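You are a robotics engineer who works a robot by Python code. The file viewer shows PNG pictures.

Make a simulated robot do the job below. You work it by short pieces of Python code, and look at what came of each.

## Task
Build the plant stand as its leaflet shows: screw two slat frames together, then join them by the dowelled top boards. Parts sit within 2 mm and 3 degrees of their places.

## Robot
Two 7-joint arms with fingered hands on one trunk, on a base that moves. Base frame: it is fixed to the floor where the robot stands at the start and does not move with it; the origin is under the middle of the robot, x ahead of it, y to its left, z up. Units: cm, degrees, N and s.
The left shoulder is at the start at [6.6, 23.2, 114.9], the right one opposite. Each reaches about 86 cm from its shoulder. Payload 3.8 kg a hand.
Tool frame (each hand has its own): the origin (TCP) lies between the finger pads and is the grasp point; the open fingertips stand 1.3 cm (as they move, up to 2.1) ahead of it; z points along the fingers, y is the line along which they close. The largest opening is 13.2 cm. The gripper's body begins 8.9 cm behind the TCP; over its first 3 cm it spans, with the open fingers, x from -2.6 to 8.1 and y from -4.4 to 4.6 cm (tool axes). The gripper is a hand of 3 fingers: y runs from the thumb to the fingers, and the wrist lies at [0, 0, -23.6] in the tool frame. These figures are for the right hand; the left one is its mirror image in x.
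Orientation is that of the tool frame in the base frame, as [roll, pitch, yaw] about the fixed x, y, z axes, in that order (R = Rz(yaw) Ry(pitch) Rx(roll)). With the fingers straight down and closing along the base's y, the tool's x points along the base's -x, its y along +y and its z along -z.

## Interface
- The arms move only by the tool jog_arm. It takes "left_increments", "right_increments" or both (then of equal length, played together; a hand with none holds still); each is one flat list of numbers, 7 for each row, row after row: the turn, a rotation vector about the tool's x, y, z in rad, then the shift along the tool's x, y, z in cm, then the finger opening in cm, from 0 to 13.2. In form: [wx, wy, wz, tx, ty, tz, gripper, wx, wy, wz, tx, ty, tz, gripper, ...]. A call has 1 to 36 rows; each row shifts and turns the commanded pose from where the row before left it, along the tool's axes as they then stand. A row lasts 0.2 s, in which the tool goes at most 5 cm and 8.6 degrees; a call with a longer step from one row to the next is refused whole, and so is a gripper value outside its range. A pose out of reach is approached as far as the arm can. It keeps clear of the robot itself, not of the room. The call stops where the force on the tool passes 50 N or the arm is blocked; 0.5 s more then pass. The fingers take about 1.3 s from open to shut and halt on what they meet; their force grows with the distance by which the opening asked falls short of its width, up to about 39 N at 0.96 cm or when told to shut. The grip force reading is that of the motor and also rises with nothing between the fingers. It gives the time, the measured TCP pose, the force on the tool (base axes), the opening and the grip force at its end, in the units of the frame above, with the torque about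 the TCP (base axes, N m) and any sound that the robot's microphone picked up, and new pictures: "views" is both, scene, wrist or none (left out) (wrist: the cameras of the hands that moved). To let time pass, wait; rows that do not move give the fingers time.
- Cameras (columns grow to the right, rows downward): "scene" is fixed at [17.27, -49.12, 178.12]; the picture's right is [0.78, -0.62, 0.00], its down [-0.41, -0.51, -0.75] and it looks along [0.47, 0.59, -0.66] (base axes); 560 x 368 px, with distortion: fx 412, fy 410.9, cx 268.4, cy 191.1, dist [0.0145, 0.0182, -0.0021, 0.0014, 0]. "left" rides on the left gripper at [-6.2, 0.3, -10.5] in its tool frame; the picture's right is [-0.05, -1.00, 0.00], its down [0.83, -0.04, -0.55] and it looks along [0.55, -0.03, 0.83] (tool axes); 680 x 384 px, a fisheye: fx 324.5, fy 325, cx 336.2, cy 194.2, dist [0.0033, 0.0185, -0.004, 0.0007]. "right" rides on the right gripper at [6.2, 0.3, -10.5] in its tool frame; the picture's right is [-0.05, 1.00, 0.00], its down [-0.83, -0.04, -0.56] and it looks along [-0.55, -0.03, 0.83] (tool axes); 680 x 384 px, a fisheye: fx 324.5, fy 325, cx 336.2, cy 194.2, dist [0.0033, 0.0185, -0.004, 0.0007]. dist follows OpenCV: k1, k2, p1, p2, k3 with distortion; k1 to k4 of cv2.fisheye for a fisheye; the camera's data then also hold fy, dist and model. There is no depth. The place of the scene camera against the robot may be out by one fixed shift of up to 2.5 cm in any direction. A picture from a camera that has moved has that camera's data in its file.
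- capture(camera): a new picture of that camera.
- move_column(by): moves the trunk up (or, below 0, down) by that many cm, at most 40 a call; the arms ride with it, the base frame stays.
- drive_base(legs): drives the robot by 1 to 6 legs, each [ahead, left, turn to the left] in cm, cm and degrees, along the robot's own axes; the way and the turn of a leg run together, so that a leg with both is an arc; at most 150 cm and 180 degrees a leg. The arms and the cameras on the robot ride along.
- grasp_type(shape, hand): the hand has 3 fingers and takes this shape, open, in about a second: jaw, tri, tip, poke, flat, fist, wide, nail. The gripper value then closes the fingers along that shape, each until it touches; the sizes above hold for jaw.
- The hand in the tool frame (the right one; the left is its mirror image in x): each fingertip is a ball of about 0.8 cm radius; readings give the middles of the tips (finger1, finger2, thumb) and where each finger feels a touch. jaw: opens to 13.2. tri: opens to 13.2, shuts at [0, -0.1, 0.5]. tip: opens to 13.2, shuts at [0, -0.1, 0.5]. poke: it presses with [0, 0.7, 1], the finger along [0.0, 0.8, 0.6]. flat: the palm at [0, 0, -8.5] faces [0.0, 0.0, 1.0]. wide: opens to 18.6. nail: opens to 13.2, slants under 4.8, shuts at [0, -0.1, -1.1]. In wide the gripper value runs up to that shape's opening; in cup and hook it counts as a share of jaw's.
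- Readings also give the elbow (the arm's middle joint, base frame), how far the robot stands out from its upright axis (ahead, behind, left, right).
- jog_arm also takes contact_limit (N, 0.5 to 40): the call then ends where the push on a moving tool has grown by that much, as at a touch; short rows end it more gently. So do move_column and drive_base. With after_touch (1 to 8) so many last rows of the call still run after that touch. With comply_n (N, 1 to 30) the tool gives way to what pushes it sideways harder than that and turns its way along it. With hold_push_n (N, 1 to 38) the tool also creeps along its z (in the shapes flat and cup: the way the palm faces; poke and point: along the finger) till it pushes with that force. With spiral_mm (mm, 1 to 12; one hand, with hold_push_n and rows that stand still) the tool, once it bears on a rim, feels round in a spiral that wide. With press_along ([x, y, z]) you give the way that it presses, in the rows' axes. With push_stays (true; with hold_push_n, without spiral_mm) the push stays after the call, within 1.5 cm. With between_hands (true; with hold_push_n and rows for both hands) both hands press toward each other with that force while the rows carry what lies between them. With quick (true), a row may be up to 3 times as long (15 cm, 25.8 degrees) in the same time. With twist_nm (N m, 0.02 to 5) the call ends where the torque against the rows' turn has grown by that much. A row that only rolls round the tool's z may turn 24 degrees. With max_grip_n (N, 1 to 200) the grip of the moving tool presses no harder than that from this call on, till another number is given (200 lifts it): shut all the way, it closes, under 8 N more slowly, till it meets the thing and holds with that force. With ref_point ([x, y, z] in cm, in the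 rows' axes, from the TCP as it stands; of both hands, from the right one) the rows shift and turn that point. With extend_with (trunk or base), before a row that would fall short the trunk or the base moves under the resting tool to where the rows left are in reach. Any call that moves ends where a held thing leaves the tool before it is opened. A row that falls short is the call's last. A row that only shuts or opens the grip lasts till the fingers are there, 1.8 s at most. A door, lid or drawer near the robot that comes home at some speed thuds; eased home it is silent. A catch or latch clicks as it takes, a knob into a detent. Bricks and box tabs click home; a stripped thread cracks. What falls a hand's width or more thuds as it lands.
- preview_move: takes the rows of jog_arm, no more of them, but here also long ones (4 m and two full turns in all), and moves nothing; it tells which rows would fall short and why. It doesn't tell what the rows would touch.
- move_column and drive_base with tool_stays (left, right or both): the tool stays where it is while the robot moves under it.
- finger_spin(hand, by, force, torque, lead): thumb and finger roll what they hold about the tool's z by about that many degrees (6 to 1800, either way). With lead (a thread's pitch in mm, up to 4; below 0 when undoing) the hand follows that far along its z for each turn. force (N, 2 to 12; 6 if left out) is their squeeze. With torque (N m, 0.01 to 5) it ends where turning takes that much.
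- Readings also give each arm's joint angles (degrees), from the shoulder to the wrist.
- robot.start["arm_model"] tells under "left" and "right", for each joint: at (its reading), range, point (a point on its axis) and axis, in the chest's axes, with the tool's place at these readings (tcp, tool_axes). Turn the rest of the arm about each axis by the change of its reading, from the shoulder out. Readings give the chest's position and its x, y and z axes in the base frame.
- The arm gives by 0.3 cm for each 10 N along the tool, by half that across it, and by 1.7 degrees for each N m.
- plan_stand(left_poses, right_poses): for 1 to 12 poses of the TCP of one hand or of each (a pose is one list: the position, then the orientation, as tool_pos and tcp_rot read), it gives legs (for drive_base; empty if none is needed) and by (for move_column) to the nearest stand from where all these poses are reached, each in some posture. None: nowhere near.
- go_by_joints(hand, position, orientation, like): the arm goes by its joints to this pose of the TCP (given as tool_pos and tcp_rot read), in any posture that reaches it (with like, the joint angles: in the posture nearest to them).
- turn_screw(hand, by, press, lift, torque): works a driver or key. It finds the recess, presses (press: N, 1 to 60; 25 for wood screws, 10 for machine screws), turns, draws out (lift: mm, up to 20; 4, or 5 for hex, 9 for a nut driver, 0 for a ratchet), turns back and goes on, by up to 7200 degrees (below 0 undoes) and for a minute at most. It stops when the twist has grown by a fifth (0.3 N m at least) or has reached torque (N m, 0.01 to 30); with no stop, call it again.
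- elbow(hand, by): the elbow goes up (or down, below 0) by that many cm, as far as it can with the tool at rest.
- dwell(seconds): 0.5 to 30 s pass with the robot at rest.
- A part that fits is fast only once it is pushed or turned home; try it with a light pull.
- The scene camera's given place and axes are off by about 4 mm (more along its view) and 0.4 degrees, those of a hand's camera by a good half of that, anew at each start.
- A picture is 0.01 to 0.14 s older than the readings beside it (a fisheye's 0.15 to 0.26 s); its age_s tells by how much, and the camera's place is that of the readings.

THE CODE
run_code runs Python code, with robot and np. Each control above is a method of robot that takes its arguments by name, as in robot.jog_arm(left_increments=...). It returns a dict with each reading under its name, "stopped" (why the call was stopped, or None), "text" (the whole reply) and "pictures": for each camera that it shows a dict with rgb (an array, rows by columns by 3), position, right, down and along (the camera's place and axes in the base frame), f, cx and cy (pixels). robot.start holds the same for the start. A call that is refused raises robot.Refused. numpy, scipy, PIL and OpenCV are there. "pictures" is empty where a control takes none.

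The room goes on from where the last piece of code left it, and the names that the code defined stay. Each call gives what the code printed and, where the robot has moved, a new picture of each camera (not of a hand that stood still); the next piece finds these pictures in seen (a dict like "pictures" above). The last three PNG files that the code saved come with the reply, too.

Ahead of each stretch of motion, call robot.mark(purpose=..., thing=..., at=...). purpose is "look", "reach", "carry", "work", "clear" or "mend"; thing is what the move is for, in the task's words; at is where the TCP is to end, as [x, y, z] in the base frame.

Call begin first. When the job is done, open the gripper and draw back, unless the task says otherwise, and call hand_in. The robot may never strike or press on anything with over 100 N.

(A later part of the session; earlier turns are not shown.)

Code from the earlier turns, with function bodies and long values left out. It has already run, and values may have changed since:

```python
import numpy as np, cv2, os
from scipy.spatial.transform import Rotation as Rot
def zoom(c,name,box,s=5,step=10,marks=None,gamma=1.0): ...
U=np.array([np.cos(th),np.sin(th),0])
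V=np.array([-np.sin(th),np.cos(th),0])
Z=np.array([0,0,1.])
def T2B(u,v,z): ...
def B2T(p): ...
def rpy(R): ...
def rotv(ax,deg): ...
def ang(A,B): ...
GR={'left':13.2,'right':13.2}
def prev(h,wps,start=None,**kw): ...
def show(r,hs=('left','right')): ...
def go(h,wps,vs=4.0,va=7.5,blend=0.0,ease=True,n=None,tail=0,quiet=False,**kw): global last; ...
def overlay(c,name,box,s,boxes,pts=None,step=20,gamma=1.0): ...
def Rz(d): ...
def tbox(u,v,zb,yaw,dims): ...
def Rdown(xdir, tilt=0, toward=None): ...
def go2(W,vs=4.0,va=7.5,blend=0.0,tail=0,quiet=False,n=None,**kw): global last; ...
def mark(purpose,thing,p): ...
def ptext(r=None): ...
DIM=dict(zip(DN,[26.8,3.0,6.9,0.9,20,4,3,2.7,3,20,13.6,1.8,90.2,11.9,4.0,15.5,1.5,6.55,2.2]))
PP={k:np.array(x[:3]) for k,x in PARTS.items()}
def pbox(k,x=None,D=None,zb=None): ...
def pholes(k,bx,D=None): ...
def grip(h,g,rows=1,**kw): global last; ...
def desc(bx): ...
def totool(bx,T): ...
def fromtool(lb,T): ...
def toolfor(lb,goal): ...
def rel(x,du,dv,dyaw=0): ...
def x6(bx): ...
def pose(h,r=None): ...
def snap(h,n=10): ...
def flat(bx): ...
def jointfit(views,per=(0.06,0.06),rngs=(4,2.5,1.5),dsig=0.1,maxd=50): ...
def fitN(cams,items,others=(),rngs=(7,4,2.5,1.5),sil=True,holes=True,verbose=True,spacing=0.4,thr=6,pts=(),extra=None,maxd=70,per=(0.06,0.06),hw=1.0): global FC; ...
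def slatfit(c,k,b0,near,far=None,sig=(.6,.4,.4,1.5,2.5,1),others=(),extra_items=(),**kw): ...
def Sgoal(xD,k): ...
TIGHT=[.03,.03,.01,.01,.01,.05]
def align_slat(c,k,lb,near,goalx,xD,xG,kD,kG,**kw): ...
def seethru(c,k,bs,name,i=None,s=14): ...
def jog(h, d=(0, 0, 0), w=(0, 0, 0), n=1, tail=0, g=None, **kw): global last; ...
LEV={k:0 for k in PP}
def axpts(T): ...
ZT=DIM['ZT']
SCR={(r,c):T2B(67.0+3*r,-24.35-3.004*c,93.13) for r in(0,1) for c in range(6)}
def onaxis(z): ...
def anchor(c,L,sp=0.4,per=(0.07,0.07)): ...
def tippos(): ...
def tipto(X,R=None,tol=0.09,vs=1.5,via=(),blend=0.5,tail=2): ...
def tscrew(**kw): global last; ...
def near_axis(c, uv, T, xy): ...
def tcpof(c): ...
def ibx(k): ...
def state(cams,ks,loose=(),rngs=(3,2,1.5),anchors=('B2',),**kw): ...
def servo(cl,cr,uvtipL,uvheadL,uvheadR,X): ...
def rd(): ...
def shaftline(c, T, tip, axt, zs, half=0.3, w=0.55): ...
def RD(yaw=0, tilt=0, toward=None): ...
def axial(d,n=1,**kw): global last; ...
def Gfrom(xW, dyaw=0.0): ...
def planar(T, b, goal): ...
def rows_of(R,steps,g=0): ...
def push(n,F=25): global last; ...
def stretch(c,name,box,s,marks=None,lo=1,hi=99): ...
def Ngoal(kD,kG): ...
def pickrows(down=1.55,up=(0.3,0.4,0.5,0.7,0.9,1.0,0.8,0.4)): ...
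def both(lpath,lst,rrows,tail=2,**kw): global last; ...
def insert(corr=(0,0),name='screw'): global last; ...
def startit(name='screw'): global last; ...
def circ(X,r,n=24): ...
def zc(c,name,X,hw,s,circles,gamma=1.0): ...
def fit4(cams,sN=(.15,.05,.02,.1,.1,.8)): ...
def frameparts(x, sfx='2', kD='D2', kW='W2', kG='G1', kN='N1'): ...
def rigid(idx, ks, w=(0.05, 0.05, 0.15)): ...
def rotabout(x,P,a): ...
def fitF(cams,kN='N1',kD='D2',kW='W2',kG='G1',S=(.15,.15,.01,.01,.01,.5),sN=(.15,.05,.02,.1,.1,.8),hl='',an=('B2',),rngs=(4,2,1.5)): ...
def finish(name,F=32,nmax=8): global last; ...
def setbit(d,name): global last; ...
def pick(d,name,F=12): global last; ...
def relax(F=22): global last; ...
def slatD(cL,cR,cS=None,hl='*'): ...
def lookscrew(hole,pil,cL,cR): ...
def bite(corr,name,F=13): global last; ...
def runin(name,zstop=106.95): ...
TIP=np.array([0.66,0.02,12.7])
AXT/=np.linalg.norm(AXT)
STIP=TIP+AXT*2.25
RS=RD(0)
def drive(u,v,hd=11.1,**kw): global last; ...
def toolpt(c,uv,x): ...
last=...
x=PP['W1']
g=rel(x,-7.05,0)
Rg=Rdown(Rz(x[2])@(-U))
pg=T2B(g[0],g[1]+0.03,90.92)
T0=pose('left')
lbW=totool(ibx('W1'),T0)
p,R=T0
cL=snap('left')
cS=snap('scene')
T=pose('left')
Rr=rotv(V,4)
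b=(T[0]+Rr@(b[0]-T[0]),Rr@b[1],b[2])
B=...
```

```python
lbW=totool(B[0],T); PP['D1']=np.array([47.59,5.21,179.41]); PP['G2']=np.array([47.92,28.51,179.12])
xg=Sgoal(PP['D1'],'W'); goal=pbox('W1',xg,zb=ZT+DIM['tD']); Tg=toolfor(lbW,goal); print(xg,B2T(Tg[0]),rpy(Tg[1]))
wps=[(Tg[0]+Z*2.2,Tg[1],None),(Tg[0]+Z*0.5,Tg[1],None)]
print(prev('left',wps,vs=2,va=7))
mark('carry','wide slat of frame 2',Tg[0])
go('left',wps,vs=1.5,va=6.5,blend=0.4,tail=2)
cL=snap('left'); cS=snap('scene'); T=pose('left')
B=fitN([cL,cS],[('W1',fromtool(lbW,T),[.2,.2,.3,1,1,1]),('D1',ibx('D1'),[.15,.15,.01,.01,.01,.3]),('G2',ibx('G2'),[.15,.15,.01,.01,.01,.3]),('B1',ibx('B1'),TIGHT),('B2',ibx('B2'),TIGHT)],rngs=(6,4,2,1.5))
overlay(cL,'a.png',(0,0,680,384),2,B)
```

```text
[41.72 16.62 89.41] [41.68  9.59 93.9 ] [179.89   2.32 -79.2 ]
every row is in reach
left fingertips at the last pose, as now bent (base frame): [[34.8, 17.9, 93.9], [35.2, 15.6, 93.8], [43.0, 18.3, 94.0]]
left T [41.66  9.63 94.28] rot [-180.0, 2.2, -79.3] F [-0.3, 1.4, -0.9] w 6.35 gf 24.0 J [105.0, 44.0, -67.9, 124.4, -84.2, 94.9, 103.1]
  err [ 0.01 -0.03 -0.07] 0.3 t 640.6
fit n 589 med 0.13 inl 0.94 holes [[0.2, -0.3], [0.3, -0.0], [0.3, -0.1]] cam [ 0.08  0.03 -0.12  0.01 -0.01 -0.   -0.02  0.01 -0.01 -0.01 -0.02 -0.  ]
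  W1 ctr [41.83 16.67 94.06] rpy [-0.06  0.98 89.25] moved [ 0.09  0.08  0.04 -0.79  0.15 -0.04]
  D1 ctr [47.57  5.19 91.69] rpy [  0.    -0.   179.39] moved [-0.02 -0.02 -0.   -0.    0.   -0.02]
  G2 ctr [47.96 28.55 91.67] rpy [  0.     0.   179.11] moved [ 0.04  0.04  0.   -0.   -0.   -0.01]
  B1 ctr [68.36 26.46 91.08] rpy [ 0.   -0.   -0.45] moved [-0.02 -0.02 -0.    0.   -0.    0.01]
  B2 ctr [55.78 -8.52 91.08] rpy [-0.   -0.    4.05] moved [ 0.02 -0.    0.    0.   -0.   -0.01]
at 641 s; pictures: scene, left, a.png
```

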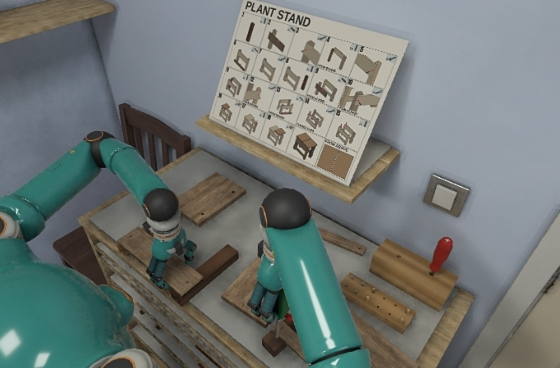

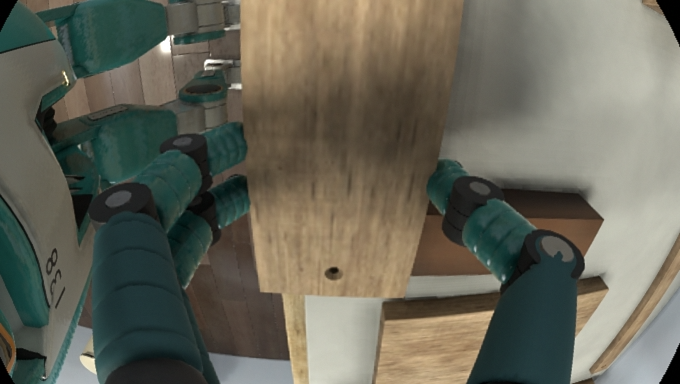

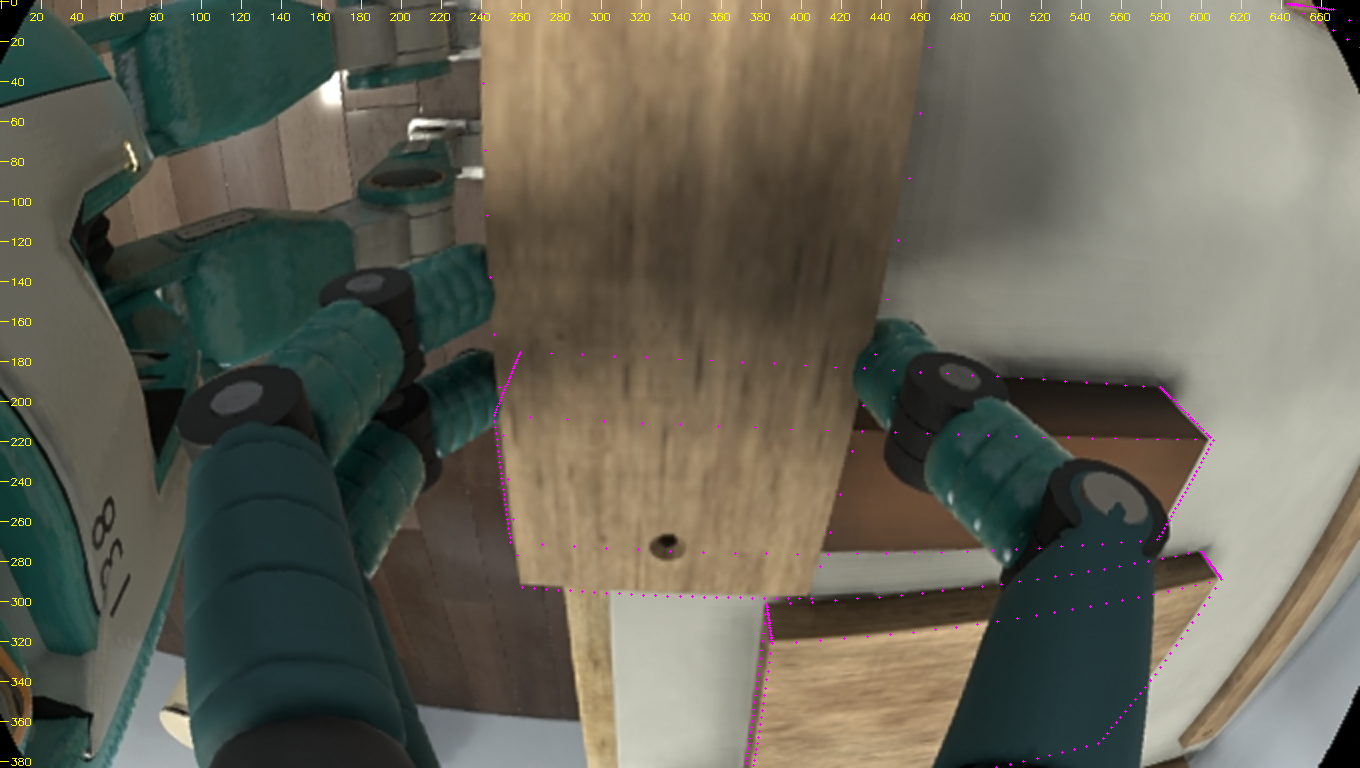

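```python
lb2=totool(B[0],T); lbm=((lb2[0]+lbW[0])/2,Rot.from_matrix(np.array([lb2[1],lbW[1]])).mean().as_matrix(),lbW[2])
Tg=toolfor(lbm,goal); print(B2T(Tg[0]-T[0]),ang(Tg[1],T[1]))
go('left',[(Tg[0]+Z*0.2,Tg[1],None),(Tg[0]-Z*0.03,Tg[1],None)],vs=0.2,va=1,tail=2,contact_limit=5)
cL=snap('left'); cS=snap('scene'); cR=snap('right'); T=pose('left')
bw=pbox('W1',flat(fromtool(lbm,T)),zb=ZT+DIM['tD'])
B=fitN([cL,cS,cR],[('W1',bw,[.2,.2,.03,.2,.2,1]),('D1',ibx('D1'),[.15,.15,.01,.01,.01,.3]),('G2',ibx('G2'),[.15,.15,.01,.01,.01,.3]),('B1',ibx('B1'),TIGHT),('B2',ibx('B2'),TIGHT)],rngs=(6,4,2,1.5))
overlay(FC[0],'a.png',(200,120,640,340),3,B); overlay(FC[1],'b.png',(90,190,260,330),6,B)
hW=pholes('W1',B[0]); print('D',B2T(hW[1]-pholes('D1',B[1])[0]),'G',B2T(hW[0]-pholes('G2',B[2])[0]))
seethru(FC[0],'W1',B[0],'c.png')
```

```text
[-0.05 -0.01 -0.49] 0.6148731639881804
left T [41.76  9.72 93.9 ] rot [-179.8, 2.8, -78.9] F [0.2, 0.7, -0.6] w 6.35 gf 24.4 J [104.9, 43.4, -68.6, 124.1, -84.7, 95.1, 103.8]
  err [0.09 0.07 0.14] 0.39 t 642.2
fit n 679 med 0.13 inl 0.95 holes [[0.2, -0.4], [0.3, -0.0], [0.3, -0.1], [-0.5, 0.0]] cam [ 0.03  0.05  0.01 -0.02 -0.03  0.05 -0.02  0.01 -0.01 -0.01 -0.02 -0.   -0.02  0.06 -0.01 -0.04 -0.01 -0.02]
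  W1 ctr [41.77 16.66 93.68] rpy [-0.01  0.08 89.7 ] moved [ 0.   -0.03  0.06 -0.08 -0.01 -0.05]
  D1 ctr [47.59  5.2  91.69] rpy [ -0.    -0.   179.36] moved [-0.   -0.01 -0.01  0.    0.   -0.05]
  G2 ctr [47.95 28.49 91.67] rpy [  0.   -0.  179.1] moved [ 0.03 -0.02 -0.    0.    0.   -0.02]
  B1 ctr [68.36 26.47 91.08] rpy [ 0.   -0.   -0.45] moved [-0.02 -0.01 -0.    0.   -0.    0.01]
  B2 ctr [55.79 -8.51 91.08] rpy [ 0.   -0.    4.05] moved [ 0.03  0.01 -0.    0.   -0.   -0.01]
D [0.11 0.04 0.97] G [-0.12  0.07  0.97]
pilot should be at [[333.74 259.46]]
at 642 s; pictures: scene, left, a.png, b.png, c.png
```

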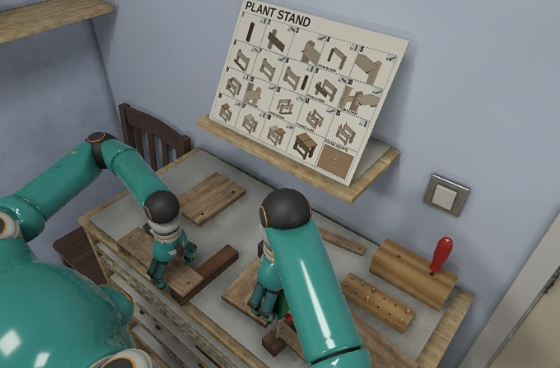

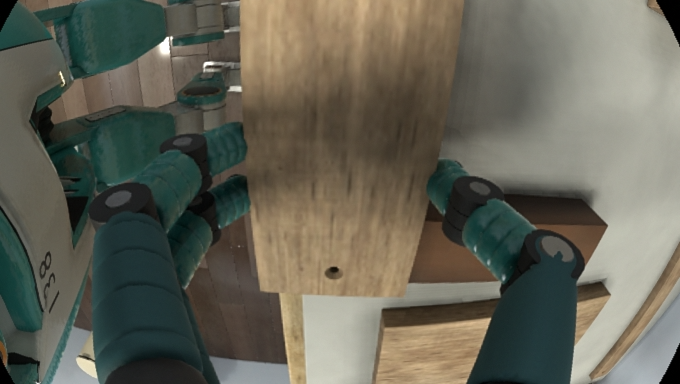

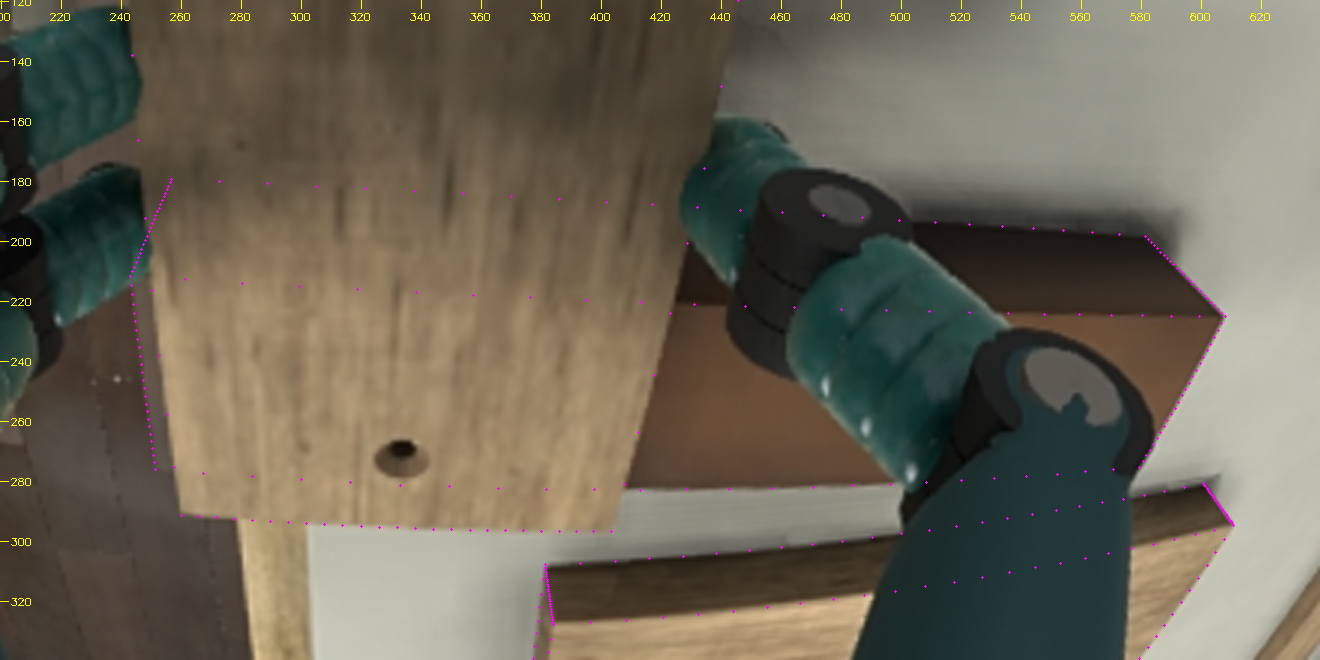

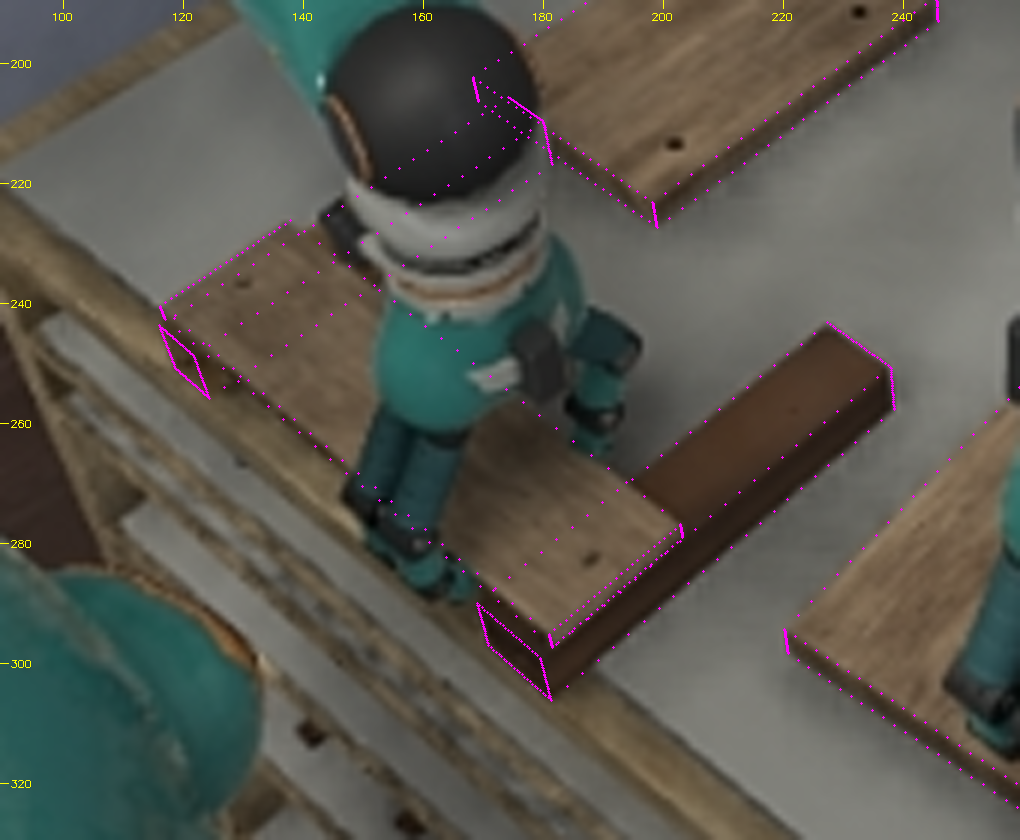

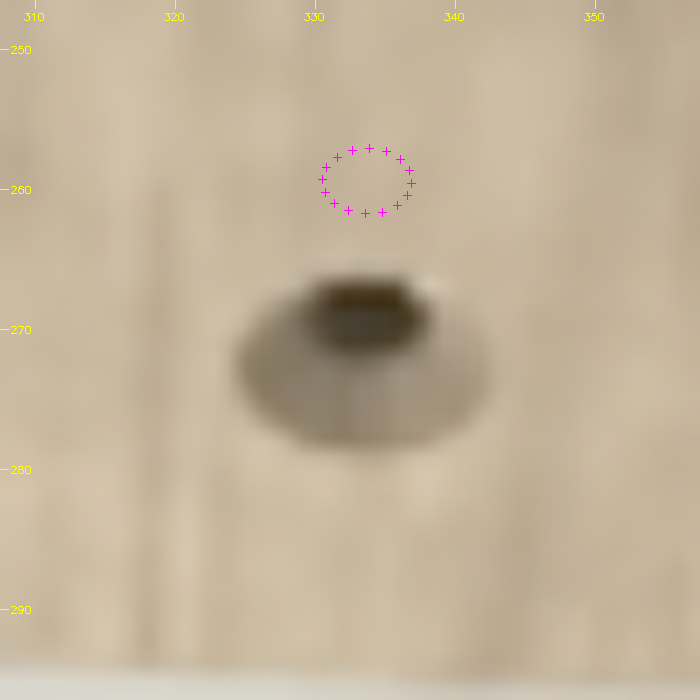

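```python
jog('left',(-0.08,-0.05,-0.06),(0,0,-0.35),n=1,tail=2)
cL=snap('left'); cS=snap('scene'); cR=snap('right'); T1=pose('left')
bw=pbox('W1',flat(fromtool(totool(B[0],T),T1)),zb=ZT+DIM['tD']); T=T1
B=fitN([cL,cS,cR],[('W1',bw,[.1,.1,.03,.2,.2,.5]),('D1',ibx('D1'),[.15,.15,.01,.01,.01,.3]),('G2',ibx('G2'),[.15,.15,.01,.01,.01,.3]),('B1',ibx('B1'),TIGHT),('B2',ibx('B2'),TIGHT)],rngs=(4,2,1.5))
hW=pholes('W1',B[0]); print('D',B2T(hW[1]-pholes('D1',B[1])[0]),'G',B2T(hW[0]-pholes('G2',B[2])[0]))
```

```text
left T [41.65  9.63 93.99] rot [-179.8, 2.7, -79.3] F [0.7, 0.4, -0.1] w 6.35 gf 24.0 J [104.8, 43.4, -68.5, 124.4, -84.8, 95.0, 103.5]
fit n 658 med 0.12 inl 0.95 holes [[0.2, -0.4], [0.3, -0.0], [0.3, -0.1], [-0.5, -0.0]] cam [ 0.06 -0.04  0.04  0.01 -0.02  0.03 -0.02  0.01 -0.01 -0.01 -0.02 -0.   -0.02  0.05 -0.01 -0.04 -0.01 -0.03]
  W1 ctr [41.7  16.63 93.67] rpy [-0.01  0.   89.17] moved [ 0.02  0.06  0.05 -0.   -0.01  0.01]
  D1 ctr [47.57  5.18 91.69] rpy [ -0.    -0.   179.39] moved [-0.02 -0.03 -0.    0.    0.   -0.02]
  G2 ctr [47.96 28.5  91.67] rpy [  0.     0.   179.11] moved [ 0.04 -0.01  0.   -0.   -0.   -0.01]
  B1 ctr [68.36 26.47 91.08] rpy [ 0.    0.   -0.46] moved [-0.02 -0.01 -0.    0.    0.   -0.  ]
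  B2 ctr [55.78 -8.53 91.08] rpy [ 0.   -0.    4.05] moved [ 0.02 -0.01  0.    0.   -0.   -0.01]
D [-0.05  0.04  0.94] G [-0.1   0.03  0.97]
at 643 s; pictures: scene
```

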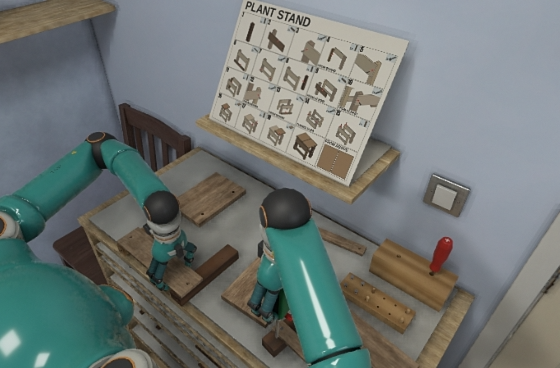

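```python
PP['W1']=flat(B[0]); LEV['W1']=1; PP['D1']=flat(B[1]); PP['G2']=flat(B[2])
p,R=pose('left'); mark('clear','wide slat of frame 2',p+Z*4)
last=robot.jog_arm(left_increments=rows_of(R,[(0,0,-0.03)],6.2)+rows_of(R,[(0,0,0)],6.6)+rows_of(R,[(0,0,0)],7.0)+rows_of(R,[(0,0,0)],7.8)+rows_of(R,[(0,0,0)],8.6)); GR['left']=8.6
RF=Rdown(-U,10,U); pF=T2B(55.3,5.15,96.2)
wl=[(p+Z*3.5,R,8.6),(T2B(48,8,98.5),Rdown(Rz(45)@(-U),5,U),5.0),(pF,RF,0.0)]
S=SCR[(0,1)]; Xh=S+Z*0.6
wr=[(S+Z*7-RS@TIP-U*6,RS,None),(S+Z*4-RS@TIP,RS,None),(Xh-RS@TIP,RS,None)]
print(prev('left',wl,vs=3)); print(prev('right',wr,vs=3))
```

```text
every row is in reach
left fingertips at the last pose, as now bent (base frame): [[53.3, 21.0, 95.4], [51.0, 20.5, 95.9], [54.1, 10.7, 95.8]]
every row is in reach
right fingertips at the last pose, as now bent (base frame): [[68.9, -15.5, 106.0], [68.1, -13.2, 106.1], [73.7, -13.4, 106.4]]
at 645 s; pictures: scene, left
```

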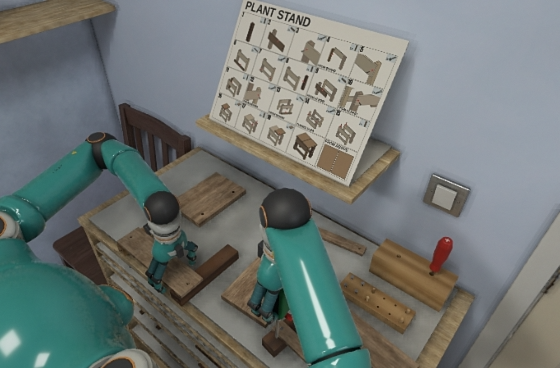

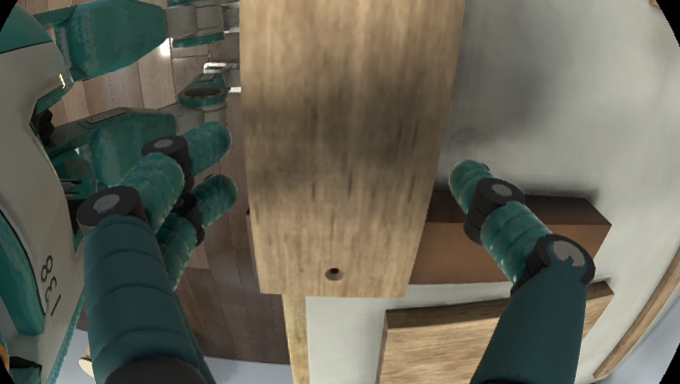

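```python
cS=snap('scene'); cL=snap('left'); cR=snap('right')
T=pose('left')
P=[T[0]+T[1]@np.array([x,0,z]) for x in (-8,-6,-4,-2,0,2,4,6) for z in (-8,-10,-12,-14,-16,-18)]
overlay(cS,'a.png',(130,190,210,290),10,[],pts=np.array(P),step=10)
sh=tbox(76.75,0,119.5,0,np.array([21.1,44.6,1.7]))
overlay(cS,'b.png',(290,120,420,230),8,[sh],step=10)
T=pose('right')
P=[T[0]+T[1]@np.array([x,0,z]) for x in (-8,-6,-4,-2,0,2,4,6) for z in (-8,-10,-12,-14,-16,-18)]
overlay(cS,'c.png',(230,180,350,330),6,[],pts=np.array(P),step=10)
B=fitN([cL,cS,cR],[('W1',ibx('W1'),[.1,.1,.01,.02,.02,.5]),('D1',ibx('D1'),[.1,.1,.01,.01,.01,.3]),('G2',ibx('G2'),[.1,.1,.01,.01,.01,.3]),('B1',ibx('B1'),TIGHT),('B2',ibx('B2'),TIGHT)],rngs=(4,2,1.5))
hW=pholes('W1',B[0]); print('D',B2T(hW[1]-pholes('D1',B[1])[0]),'G',B2T(hW[0]-pholes('G2',B[2])[0]))
```

```text
fit n 658 med 0.12 inl 0.96 holes [[0.0, -0.4], [0.3, -0.0], [0.3, -0.1], [-0.5, 0.0]] cam [-0.01 -0.01 -0.03  0.   -0.02  0.04 -0.02  0.01 -0.01 -0.01 -0.01 -0.   -0.02  0.05 -0.01 -0.04 -0.01 -0.02]
  W1 ctr [41.71 16.62 93.63] rpy [ 0.   -0.   89.24] moved [ 0.01 -0.01  0.    0.    0.    0.07]
  D1 ctr [47.58  5.19 91.69] rpy [ -0.    -0.   179.39] moved [ 0.  0. -0.  0.  0. -0.]
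  G2 ctr [47.99 28.49 91.67] rpy [  0.    -0.   179.09] moved [ 0.02 -0.    0.   -0.    0.   -0.01]
  B1 ctr [68.36 26.47 91.08] rpy [ 0.   -0.   -0.45] moved [-0.01 -0.01 -0.    0.   -0.    0.  ]
  B2 ctr [55.78 -8.53 91.08] rpy [ 0.   -0.    4.06] moved [ 0.03 -0.01  0.    0.   -0.   -0.01]
D [-0.03  0.03  0.89] G [-0.13  0.02  0.93]
at 645 s; pictures: a.png, b.png, c.png
```

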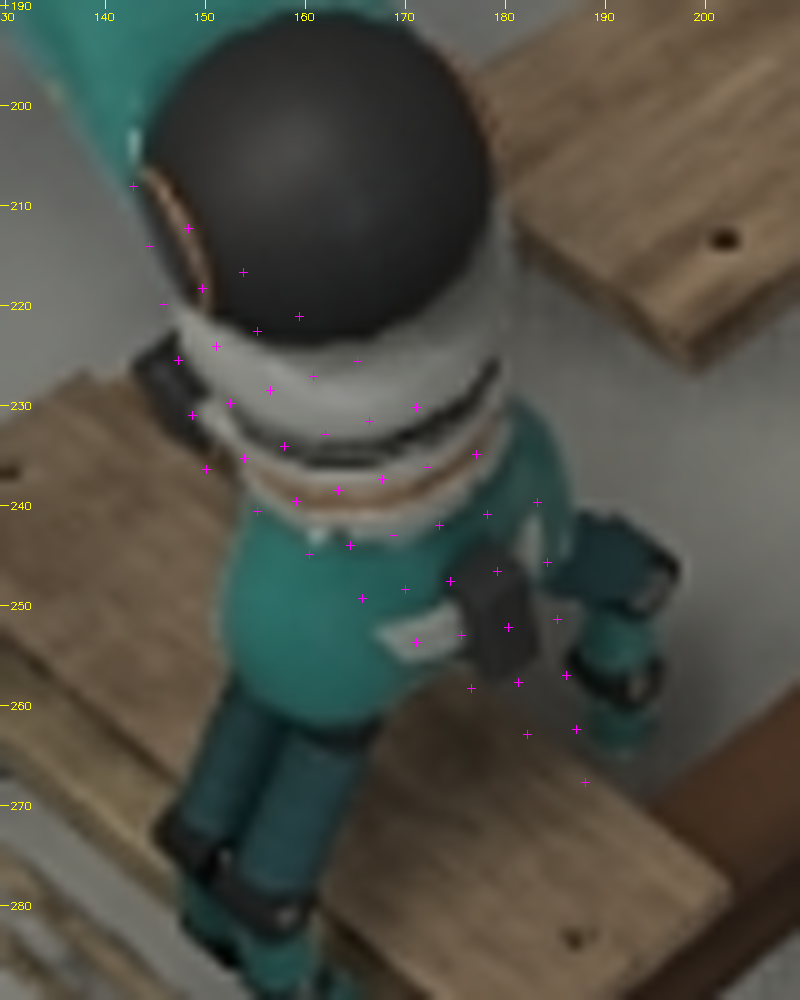

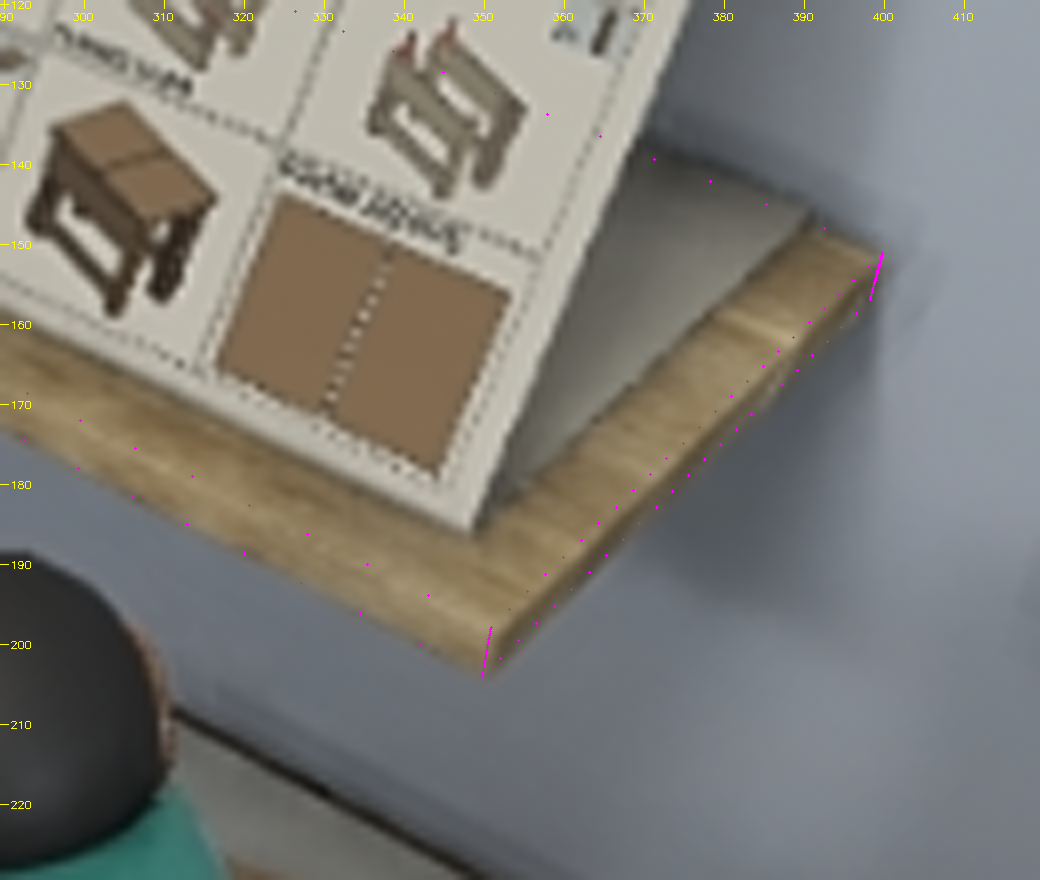

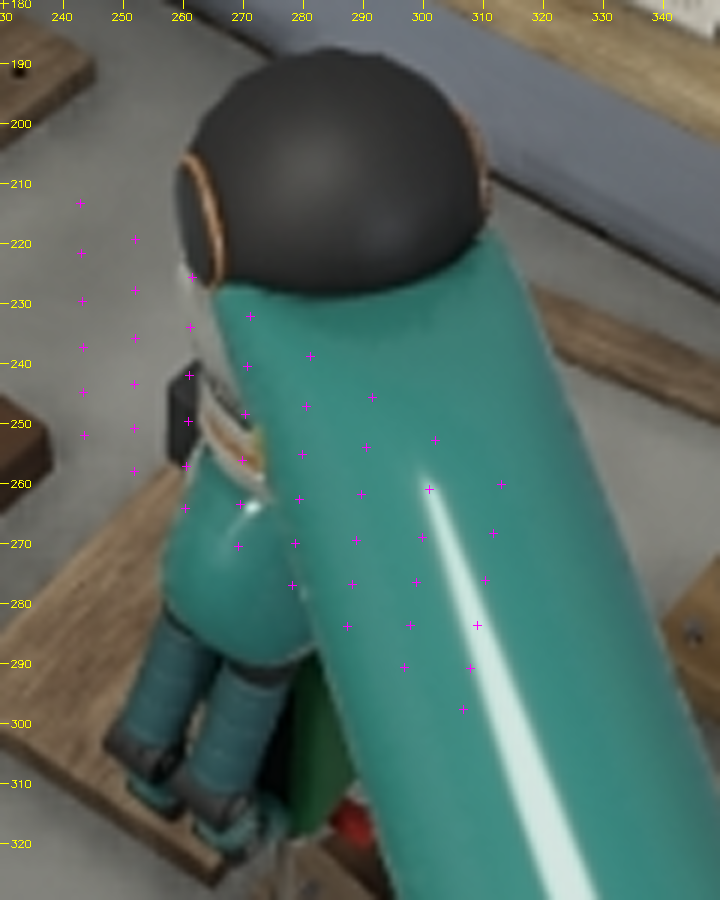

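```python
PP['W1']=flat(B[0]); PP['D1']=flat(B[1]); PP['G2']=flat(B[2])
p,R=pose('left'); mark('reach','next screw in the block; dark leg to steady',S+Z*0.6-RS@TIP)
wl=[(p+Z*3.5,R,8.6),(T2B(48,8,98.5),Rdown(Rz(45)@(-U),5,U),5.0),(pF,RF,0.0)]
wr=[(S+Z*3.2-U*5.5-V*0.3-RS@TIP,RS,None),(S+Z*1.6-U*1.5-V*0.1-RS@TIP,RS,None)]
go2({'left':wl,'right':wr},vs=2.6,va=8,blend=0.4,tail=0)
go('right',[(S+Z*0.9-U*0.2-RS@TIP,RS,None),(S+Z*0.6-RS@TIP,RS,None)],vs=0.5,blend=0.3,tail=2,contact_limit=4)
cR=snap('right'); cS=snap('scene'); cL=snap('left')
print('tip-screw',B2T(tippos()-S))
zc(cR,'a.png',S+Z*0.3,30,14,[(circ(S,0.39),(0,255,0)),(np.array([tippos()]),(255,0,255))])
zoom(cS,'b.png',(290,150,430,330),6)
```

```text
left T [55.14  5.26 96.13] rot [-180.0, -10.2, -168.8] F [-0.4, -0.2, -0.1] w 0.02 gf 3.8 J [106.2, 32.7, -64.6, 80.9, -81.0, 101.8, -17.3]
  err [-0.08  0.12 -0.08] 0.27 t 648.4
right T [ 65.51 -27.4  107.55] rot [-179.8, 2.7, -79.1] F [-0.7, 0.4, -3.5] w 3.91 gf 39.0 J [111.5, 70.2, -69.2, 68.3, -79.0, 104.5, 25.8]
  err [ 0.03 -0.01  0.07] 0.26 t 648.4
right T [ 67.03 -27.28 106.48] rot [-179.5, 2.3, -78.7] F [-0.1, 0.1, -2.9] w 3.91 gf 39.1 J [111.1, 67.7, -69.8, 64.8, -80.5, 103.4, 23.7]
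  err [0.03 0.03 0.  ] 0.42 t 650.1
tip-screw [ 0.07 -0.04  0.61]
at 650 s; pictures: scene, right, left, a.png, b.png
```

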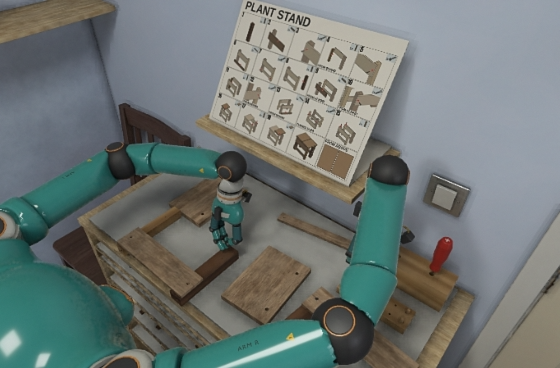

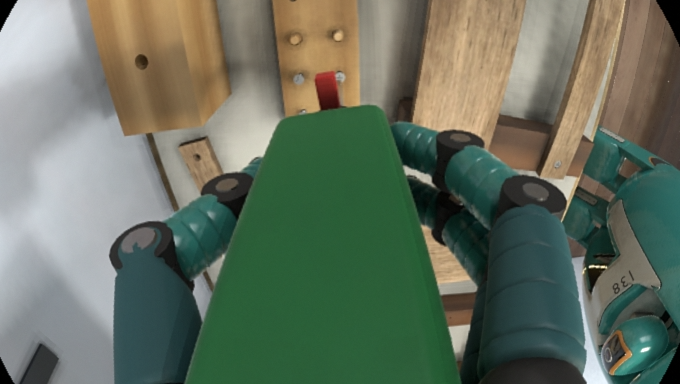

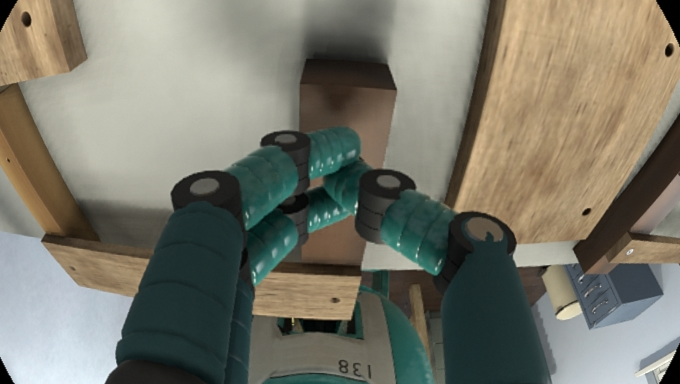

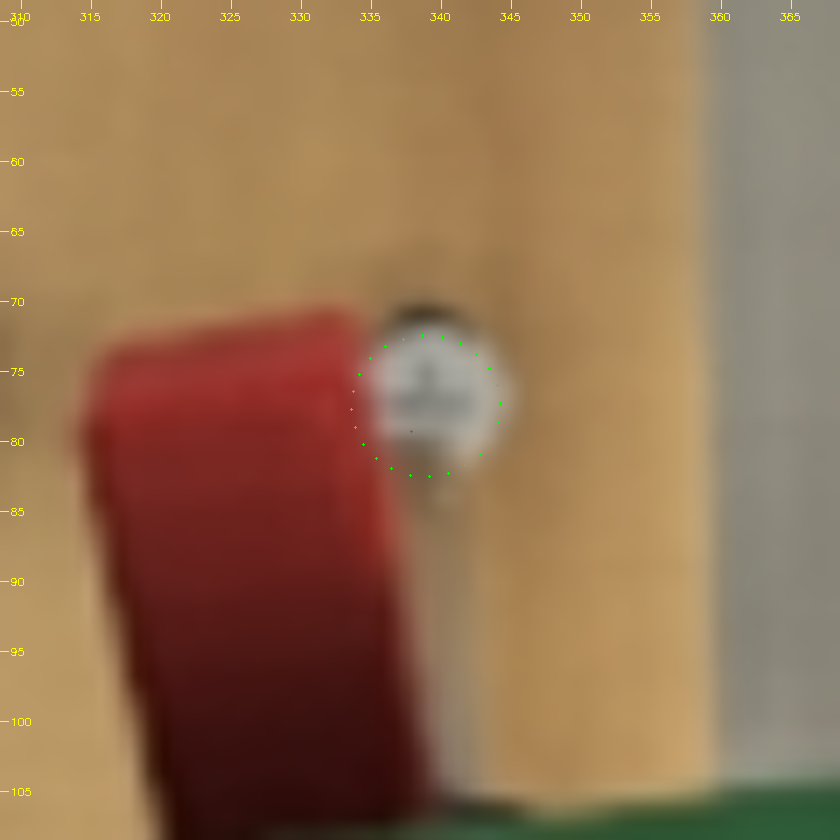

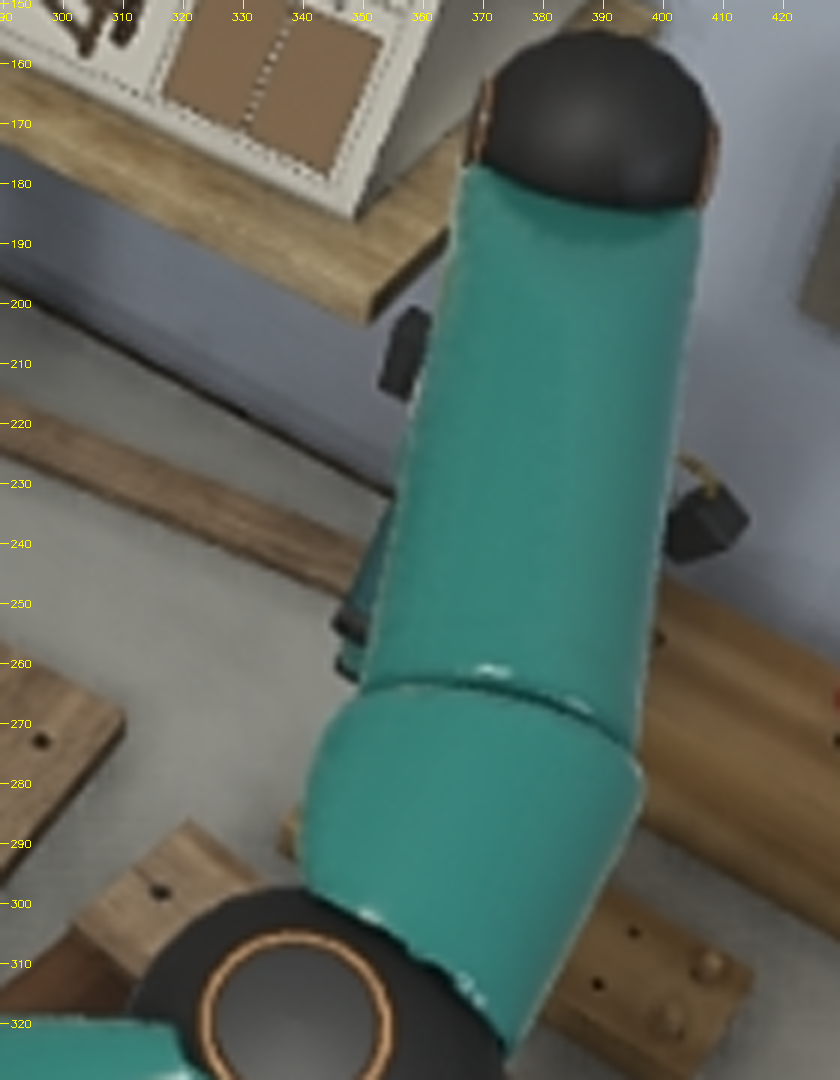

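```python
ok=pick((-0.02,-0.02),'screw 5'); print(ok)
cR=snap('right'); zc(cR,'a.png',S+Z*0.3,30,14,[(circ(S,0.39),(0,255,0)),(np.array([tippos()]),(255,0,255))]); print(B2T(tippos()-S))
```

```text
t 651.8 z 105.59 F [-0.2, -0.2, 6.9] M [-0.06, -0.01, 0.01] None None []
tip z 92.82
True
[ 0.09  0.12 -0.31]
at 655 s; pictures: scene, right, a.png
```

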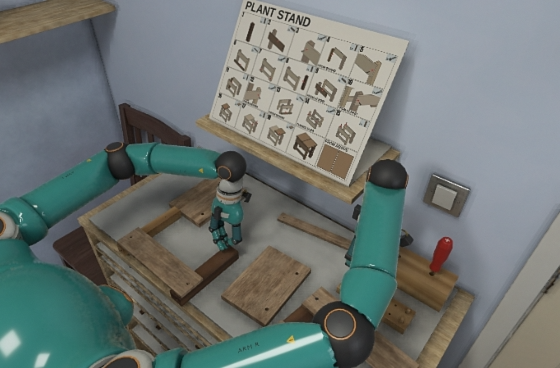

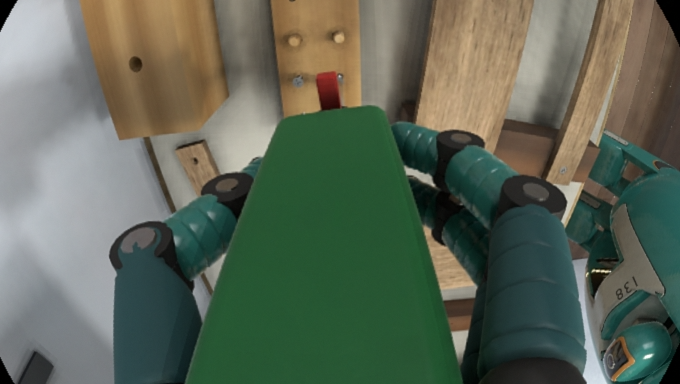

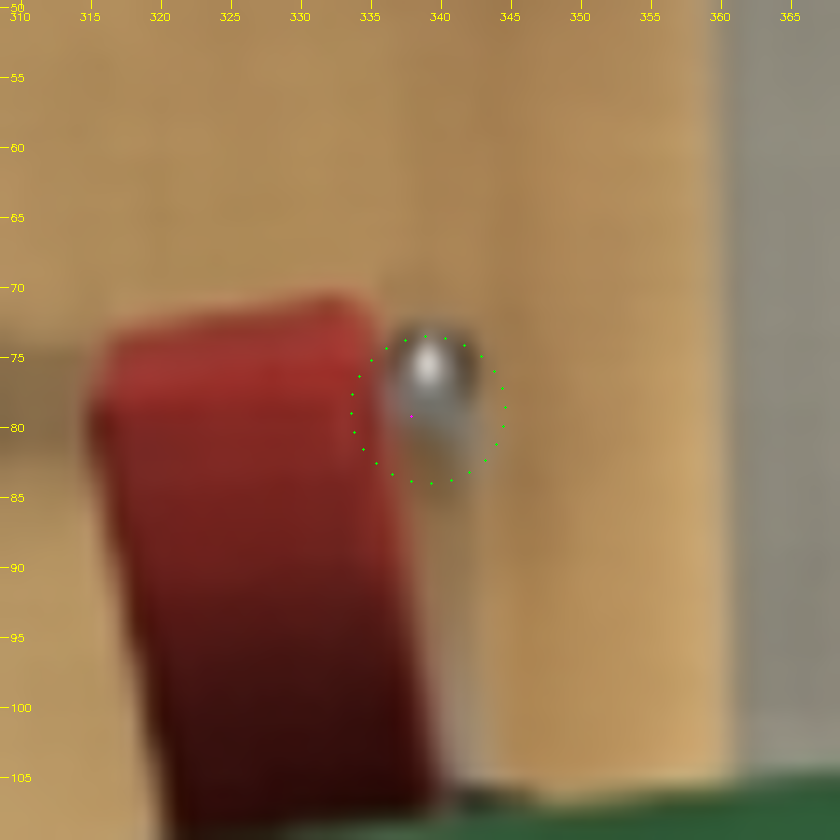

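```python
p,R=pose('right'); mark('carry','screw 5',p+Z*4)
rows=[]
for d in (0.25,0.4,0.6,0.7,0.6): rows+=[0,0,0]+[float(a) for a in -AXT*d]+[0]
rows+=rows_of(R,[(-0.3,-0.1,0.7),(-0.7,-0.1,0.5),(-0.8,0,0.3),(-0.4,0,0.1),(0,0,0),(0,0,0)])
last=robot.jog_arm(right_increments=rows); rd()
cR=snap('right'); p,R=pose('right'); zc(cR,'a.png',p+R@TIP,30,14,[(np.array([tippos(),p+R@STIP]),(255,0,255))]); print(B2T(tippos()))
```

```text
t 659.2 z 109.17 F [-0.5, -0.5, -3.5] M [-0.02, 0.02, 0.02] None None []
[ 64.93 -27.56  96.46]
at 659 s; pictures: scene, right, a.png
```

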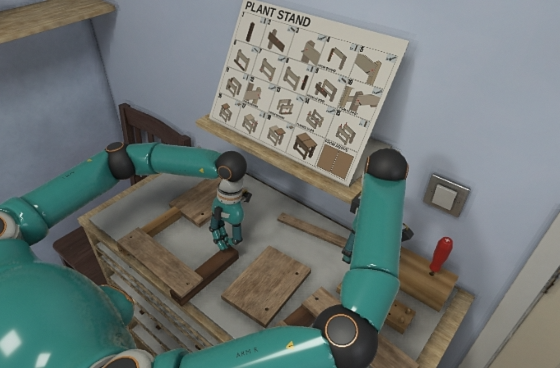

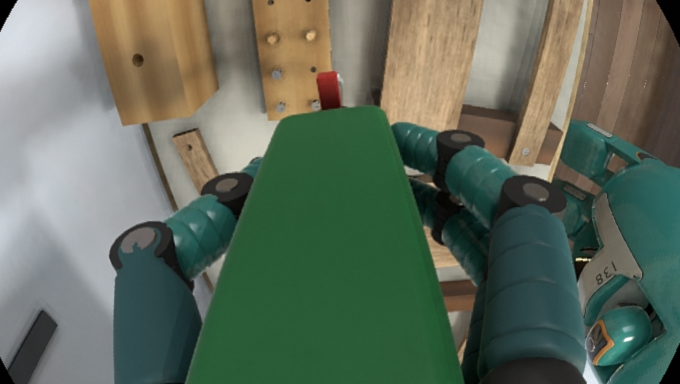

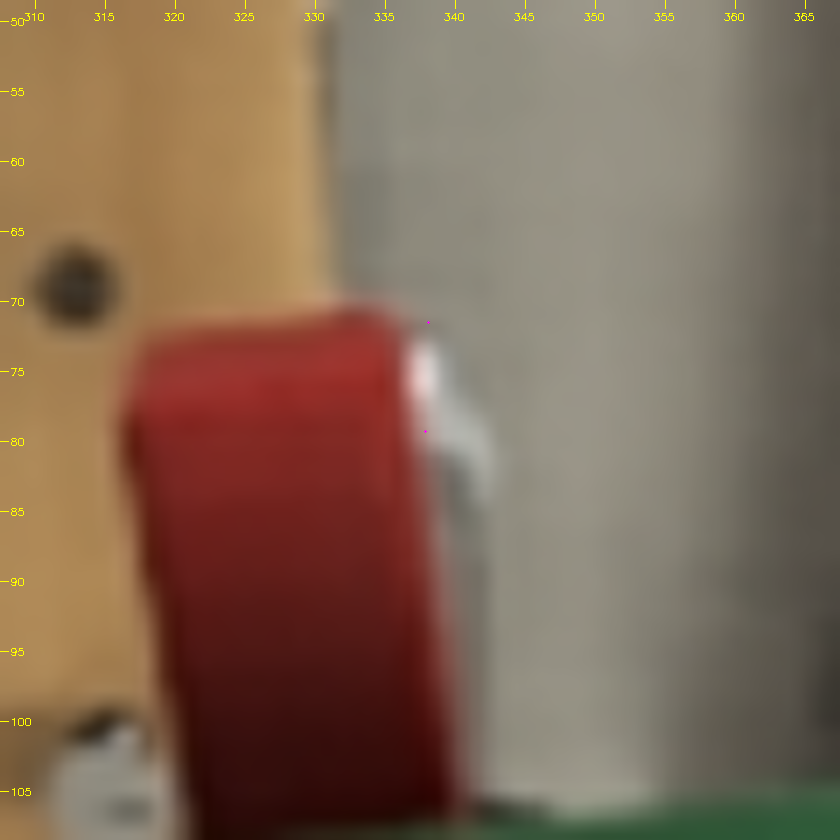

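```python
hole=pholes('W1',ibx('W1'))[1]; pil=pholes('D1',ibx('D1'))[0]; print(B2T(hole),B2T(pil))
X=(hole+pil)/2; X[2]=hole[2]+0.6
wr=[(T2B(57,-26,96.5)-RS@STIP,RS,None),(T2B(44,-8,96.8)-RS@STIP,RS,None),(X+Z*1.2-RS@STIP,RS,None),(X-RS@STIP,RS,None)]
print(prev('right',wr,vs=3))
mark('carry','screw 5',X-RS@STIP)
pl,Rl=pose('left')
go2({'right':wr,'left':[(T2B(55.25,5.15,94.45),RF,0)]},vs=3.0,blend=0.5,tail=0)
p,R=pose('left'); mark('work','dark leg of frame 2 (hold it down)',T2B(55.25,5.15,94.0))
last=robot.jog_arm(left_increments=rows_of(R,[(0,0,-0.2),(0,0,-0.15),(0,0,-0.1),(0,0,-0.1),(0,0,-0.1)]+[(0,0,0)]*5),hold_push_n=20,push_stays=True,press_along=[float(a) for a in R.T@(-Z)]); show(last)
cR=snap('right'); cS=snap('scene'); cL=snap('left')
B=fitN([cL,cS,cR],[('W1*',ibx('W1'),[.1,.1,.01,.02,.02,.5]),('D1',ibx('D1'),[.1,.1,.01,.01,.01,.3]),('G2',ibx('G2'),[.1,.1,.01,.01,.01,.3]),('B1',ibx('B1'),TIGHT),('B2',ibx('B2'),TIGHT)],rngs=(4,2,1.5))
hW=pholes('W1',B[0]); hole=hW[1]; pil=pholes('D1',B[1])[0]; print('D',B2T(hole-pil),'G',B2T(hW[0]-pholes('G2',B[2])[0]))
cL,cR=FC[0],FC[2]; lookscrew(hole,pil,cL,cR)
```

```text
[41.56  4.82 94.06] [41.58  4.8  93.18]
every row is in reach
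right fingertips at the last pose, as now bent (base frame): [[37.7, 11.1, 109.1], [36.9, 13.4, 109.3], [42.5, 13.2, 109.5]]
right T [ 41.5    4.81 109.7 ] rot [-179.7, 2.7, -79.2] F [-0.4, -1.8, -2.9] w 3.91 gf 39.2 J [128.7, 49.1, -66.5, 114.1, -61.2, 93.1, 97.4]
  err [-0.06 -0.04  0.07] 0.37 t 663.0
left T [55.38  5.07 94.45] rot [179.9, -10.0, -168.9] F [-0.4, 0.3, 2.0] w 0.02 gf 23.8 J [105.2, 32.0, -65.5, 80.9, -82.3, 100.5, -17.5]
  err [ 0.12 -0.09  0.05] 0.15 t 663.0
left T [55.2   5.21 94.3 ] rot [-179.8, -9.4, -168.9] F [-5.2, 2.2, 20.5] w 0.02 gf 23.8 J [104.8, 32.3, -65.6, 81.5, -83.0, 100.0, -17.3]
right T [ 41.44   4.95 109.81] rot [-179.7, 2.9, -79.1] F [1.0, 0.4, -2.9] w 3.91 gf 38.9 J [128.7, 49.2, -66.5, 114.2, -61.2, 93.1, 97.3]
fit n 649 med 0.18 inl 0.9 holes [[-0.2, -0.0]] cam [ 0.01 -0.    0.07  0.01 -0.07 -0.02 -0.03  0.01 -0.01 -0.01 -0.02  0.   -0.08 -0.02  0.12 -0.02  0.04 -0.03]
  W1* ctr [41.72 16.69 93.62] rpy [ 0.   -0.   89.35] moved [0.   0.07 0.   0.   0.   0.1 ]
  D1 ctr [47.6   5.19 91.69] rpy [ -0.     0.   178.99] moved [ 0.02  0.   -0.    0.   -0.   -0.4 ]
  G2 ctr [47.94 28.55 91.68] rpy [ -0.     0.   179.25] moved [-0.04  0.06  0.    0.   -0.    0.16]
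  B1 ctr [68.37 26.45 91.08] rpy [ 0.   -0.   -0.45] moved [-0.   -0.03 -0.    0.   -0.    0.01]
  B2 ctr [55.78 -8.52 91.08] rpy [-0.   -0.    4.05] moved [ 0.02 -0.    0.   -0.   -0.   -0.01]
D [-0.02  0.05  0.88] G [-0.1   0.05  0.92]
at 665 s; pictures: scene, right, left, a.png, b.png
```

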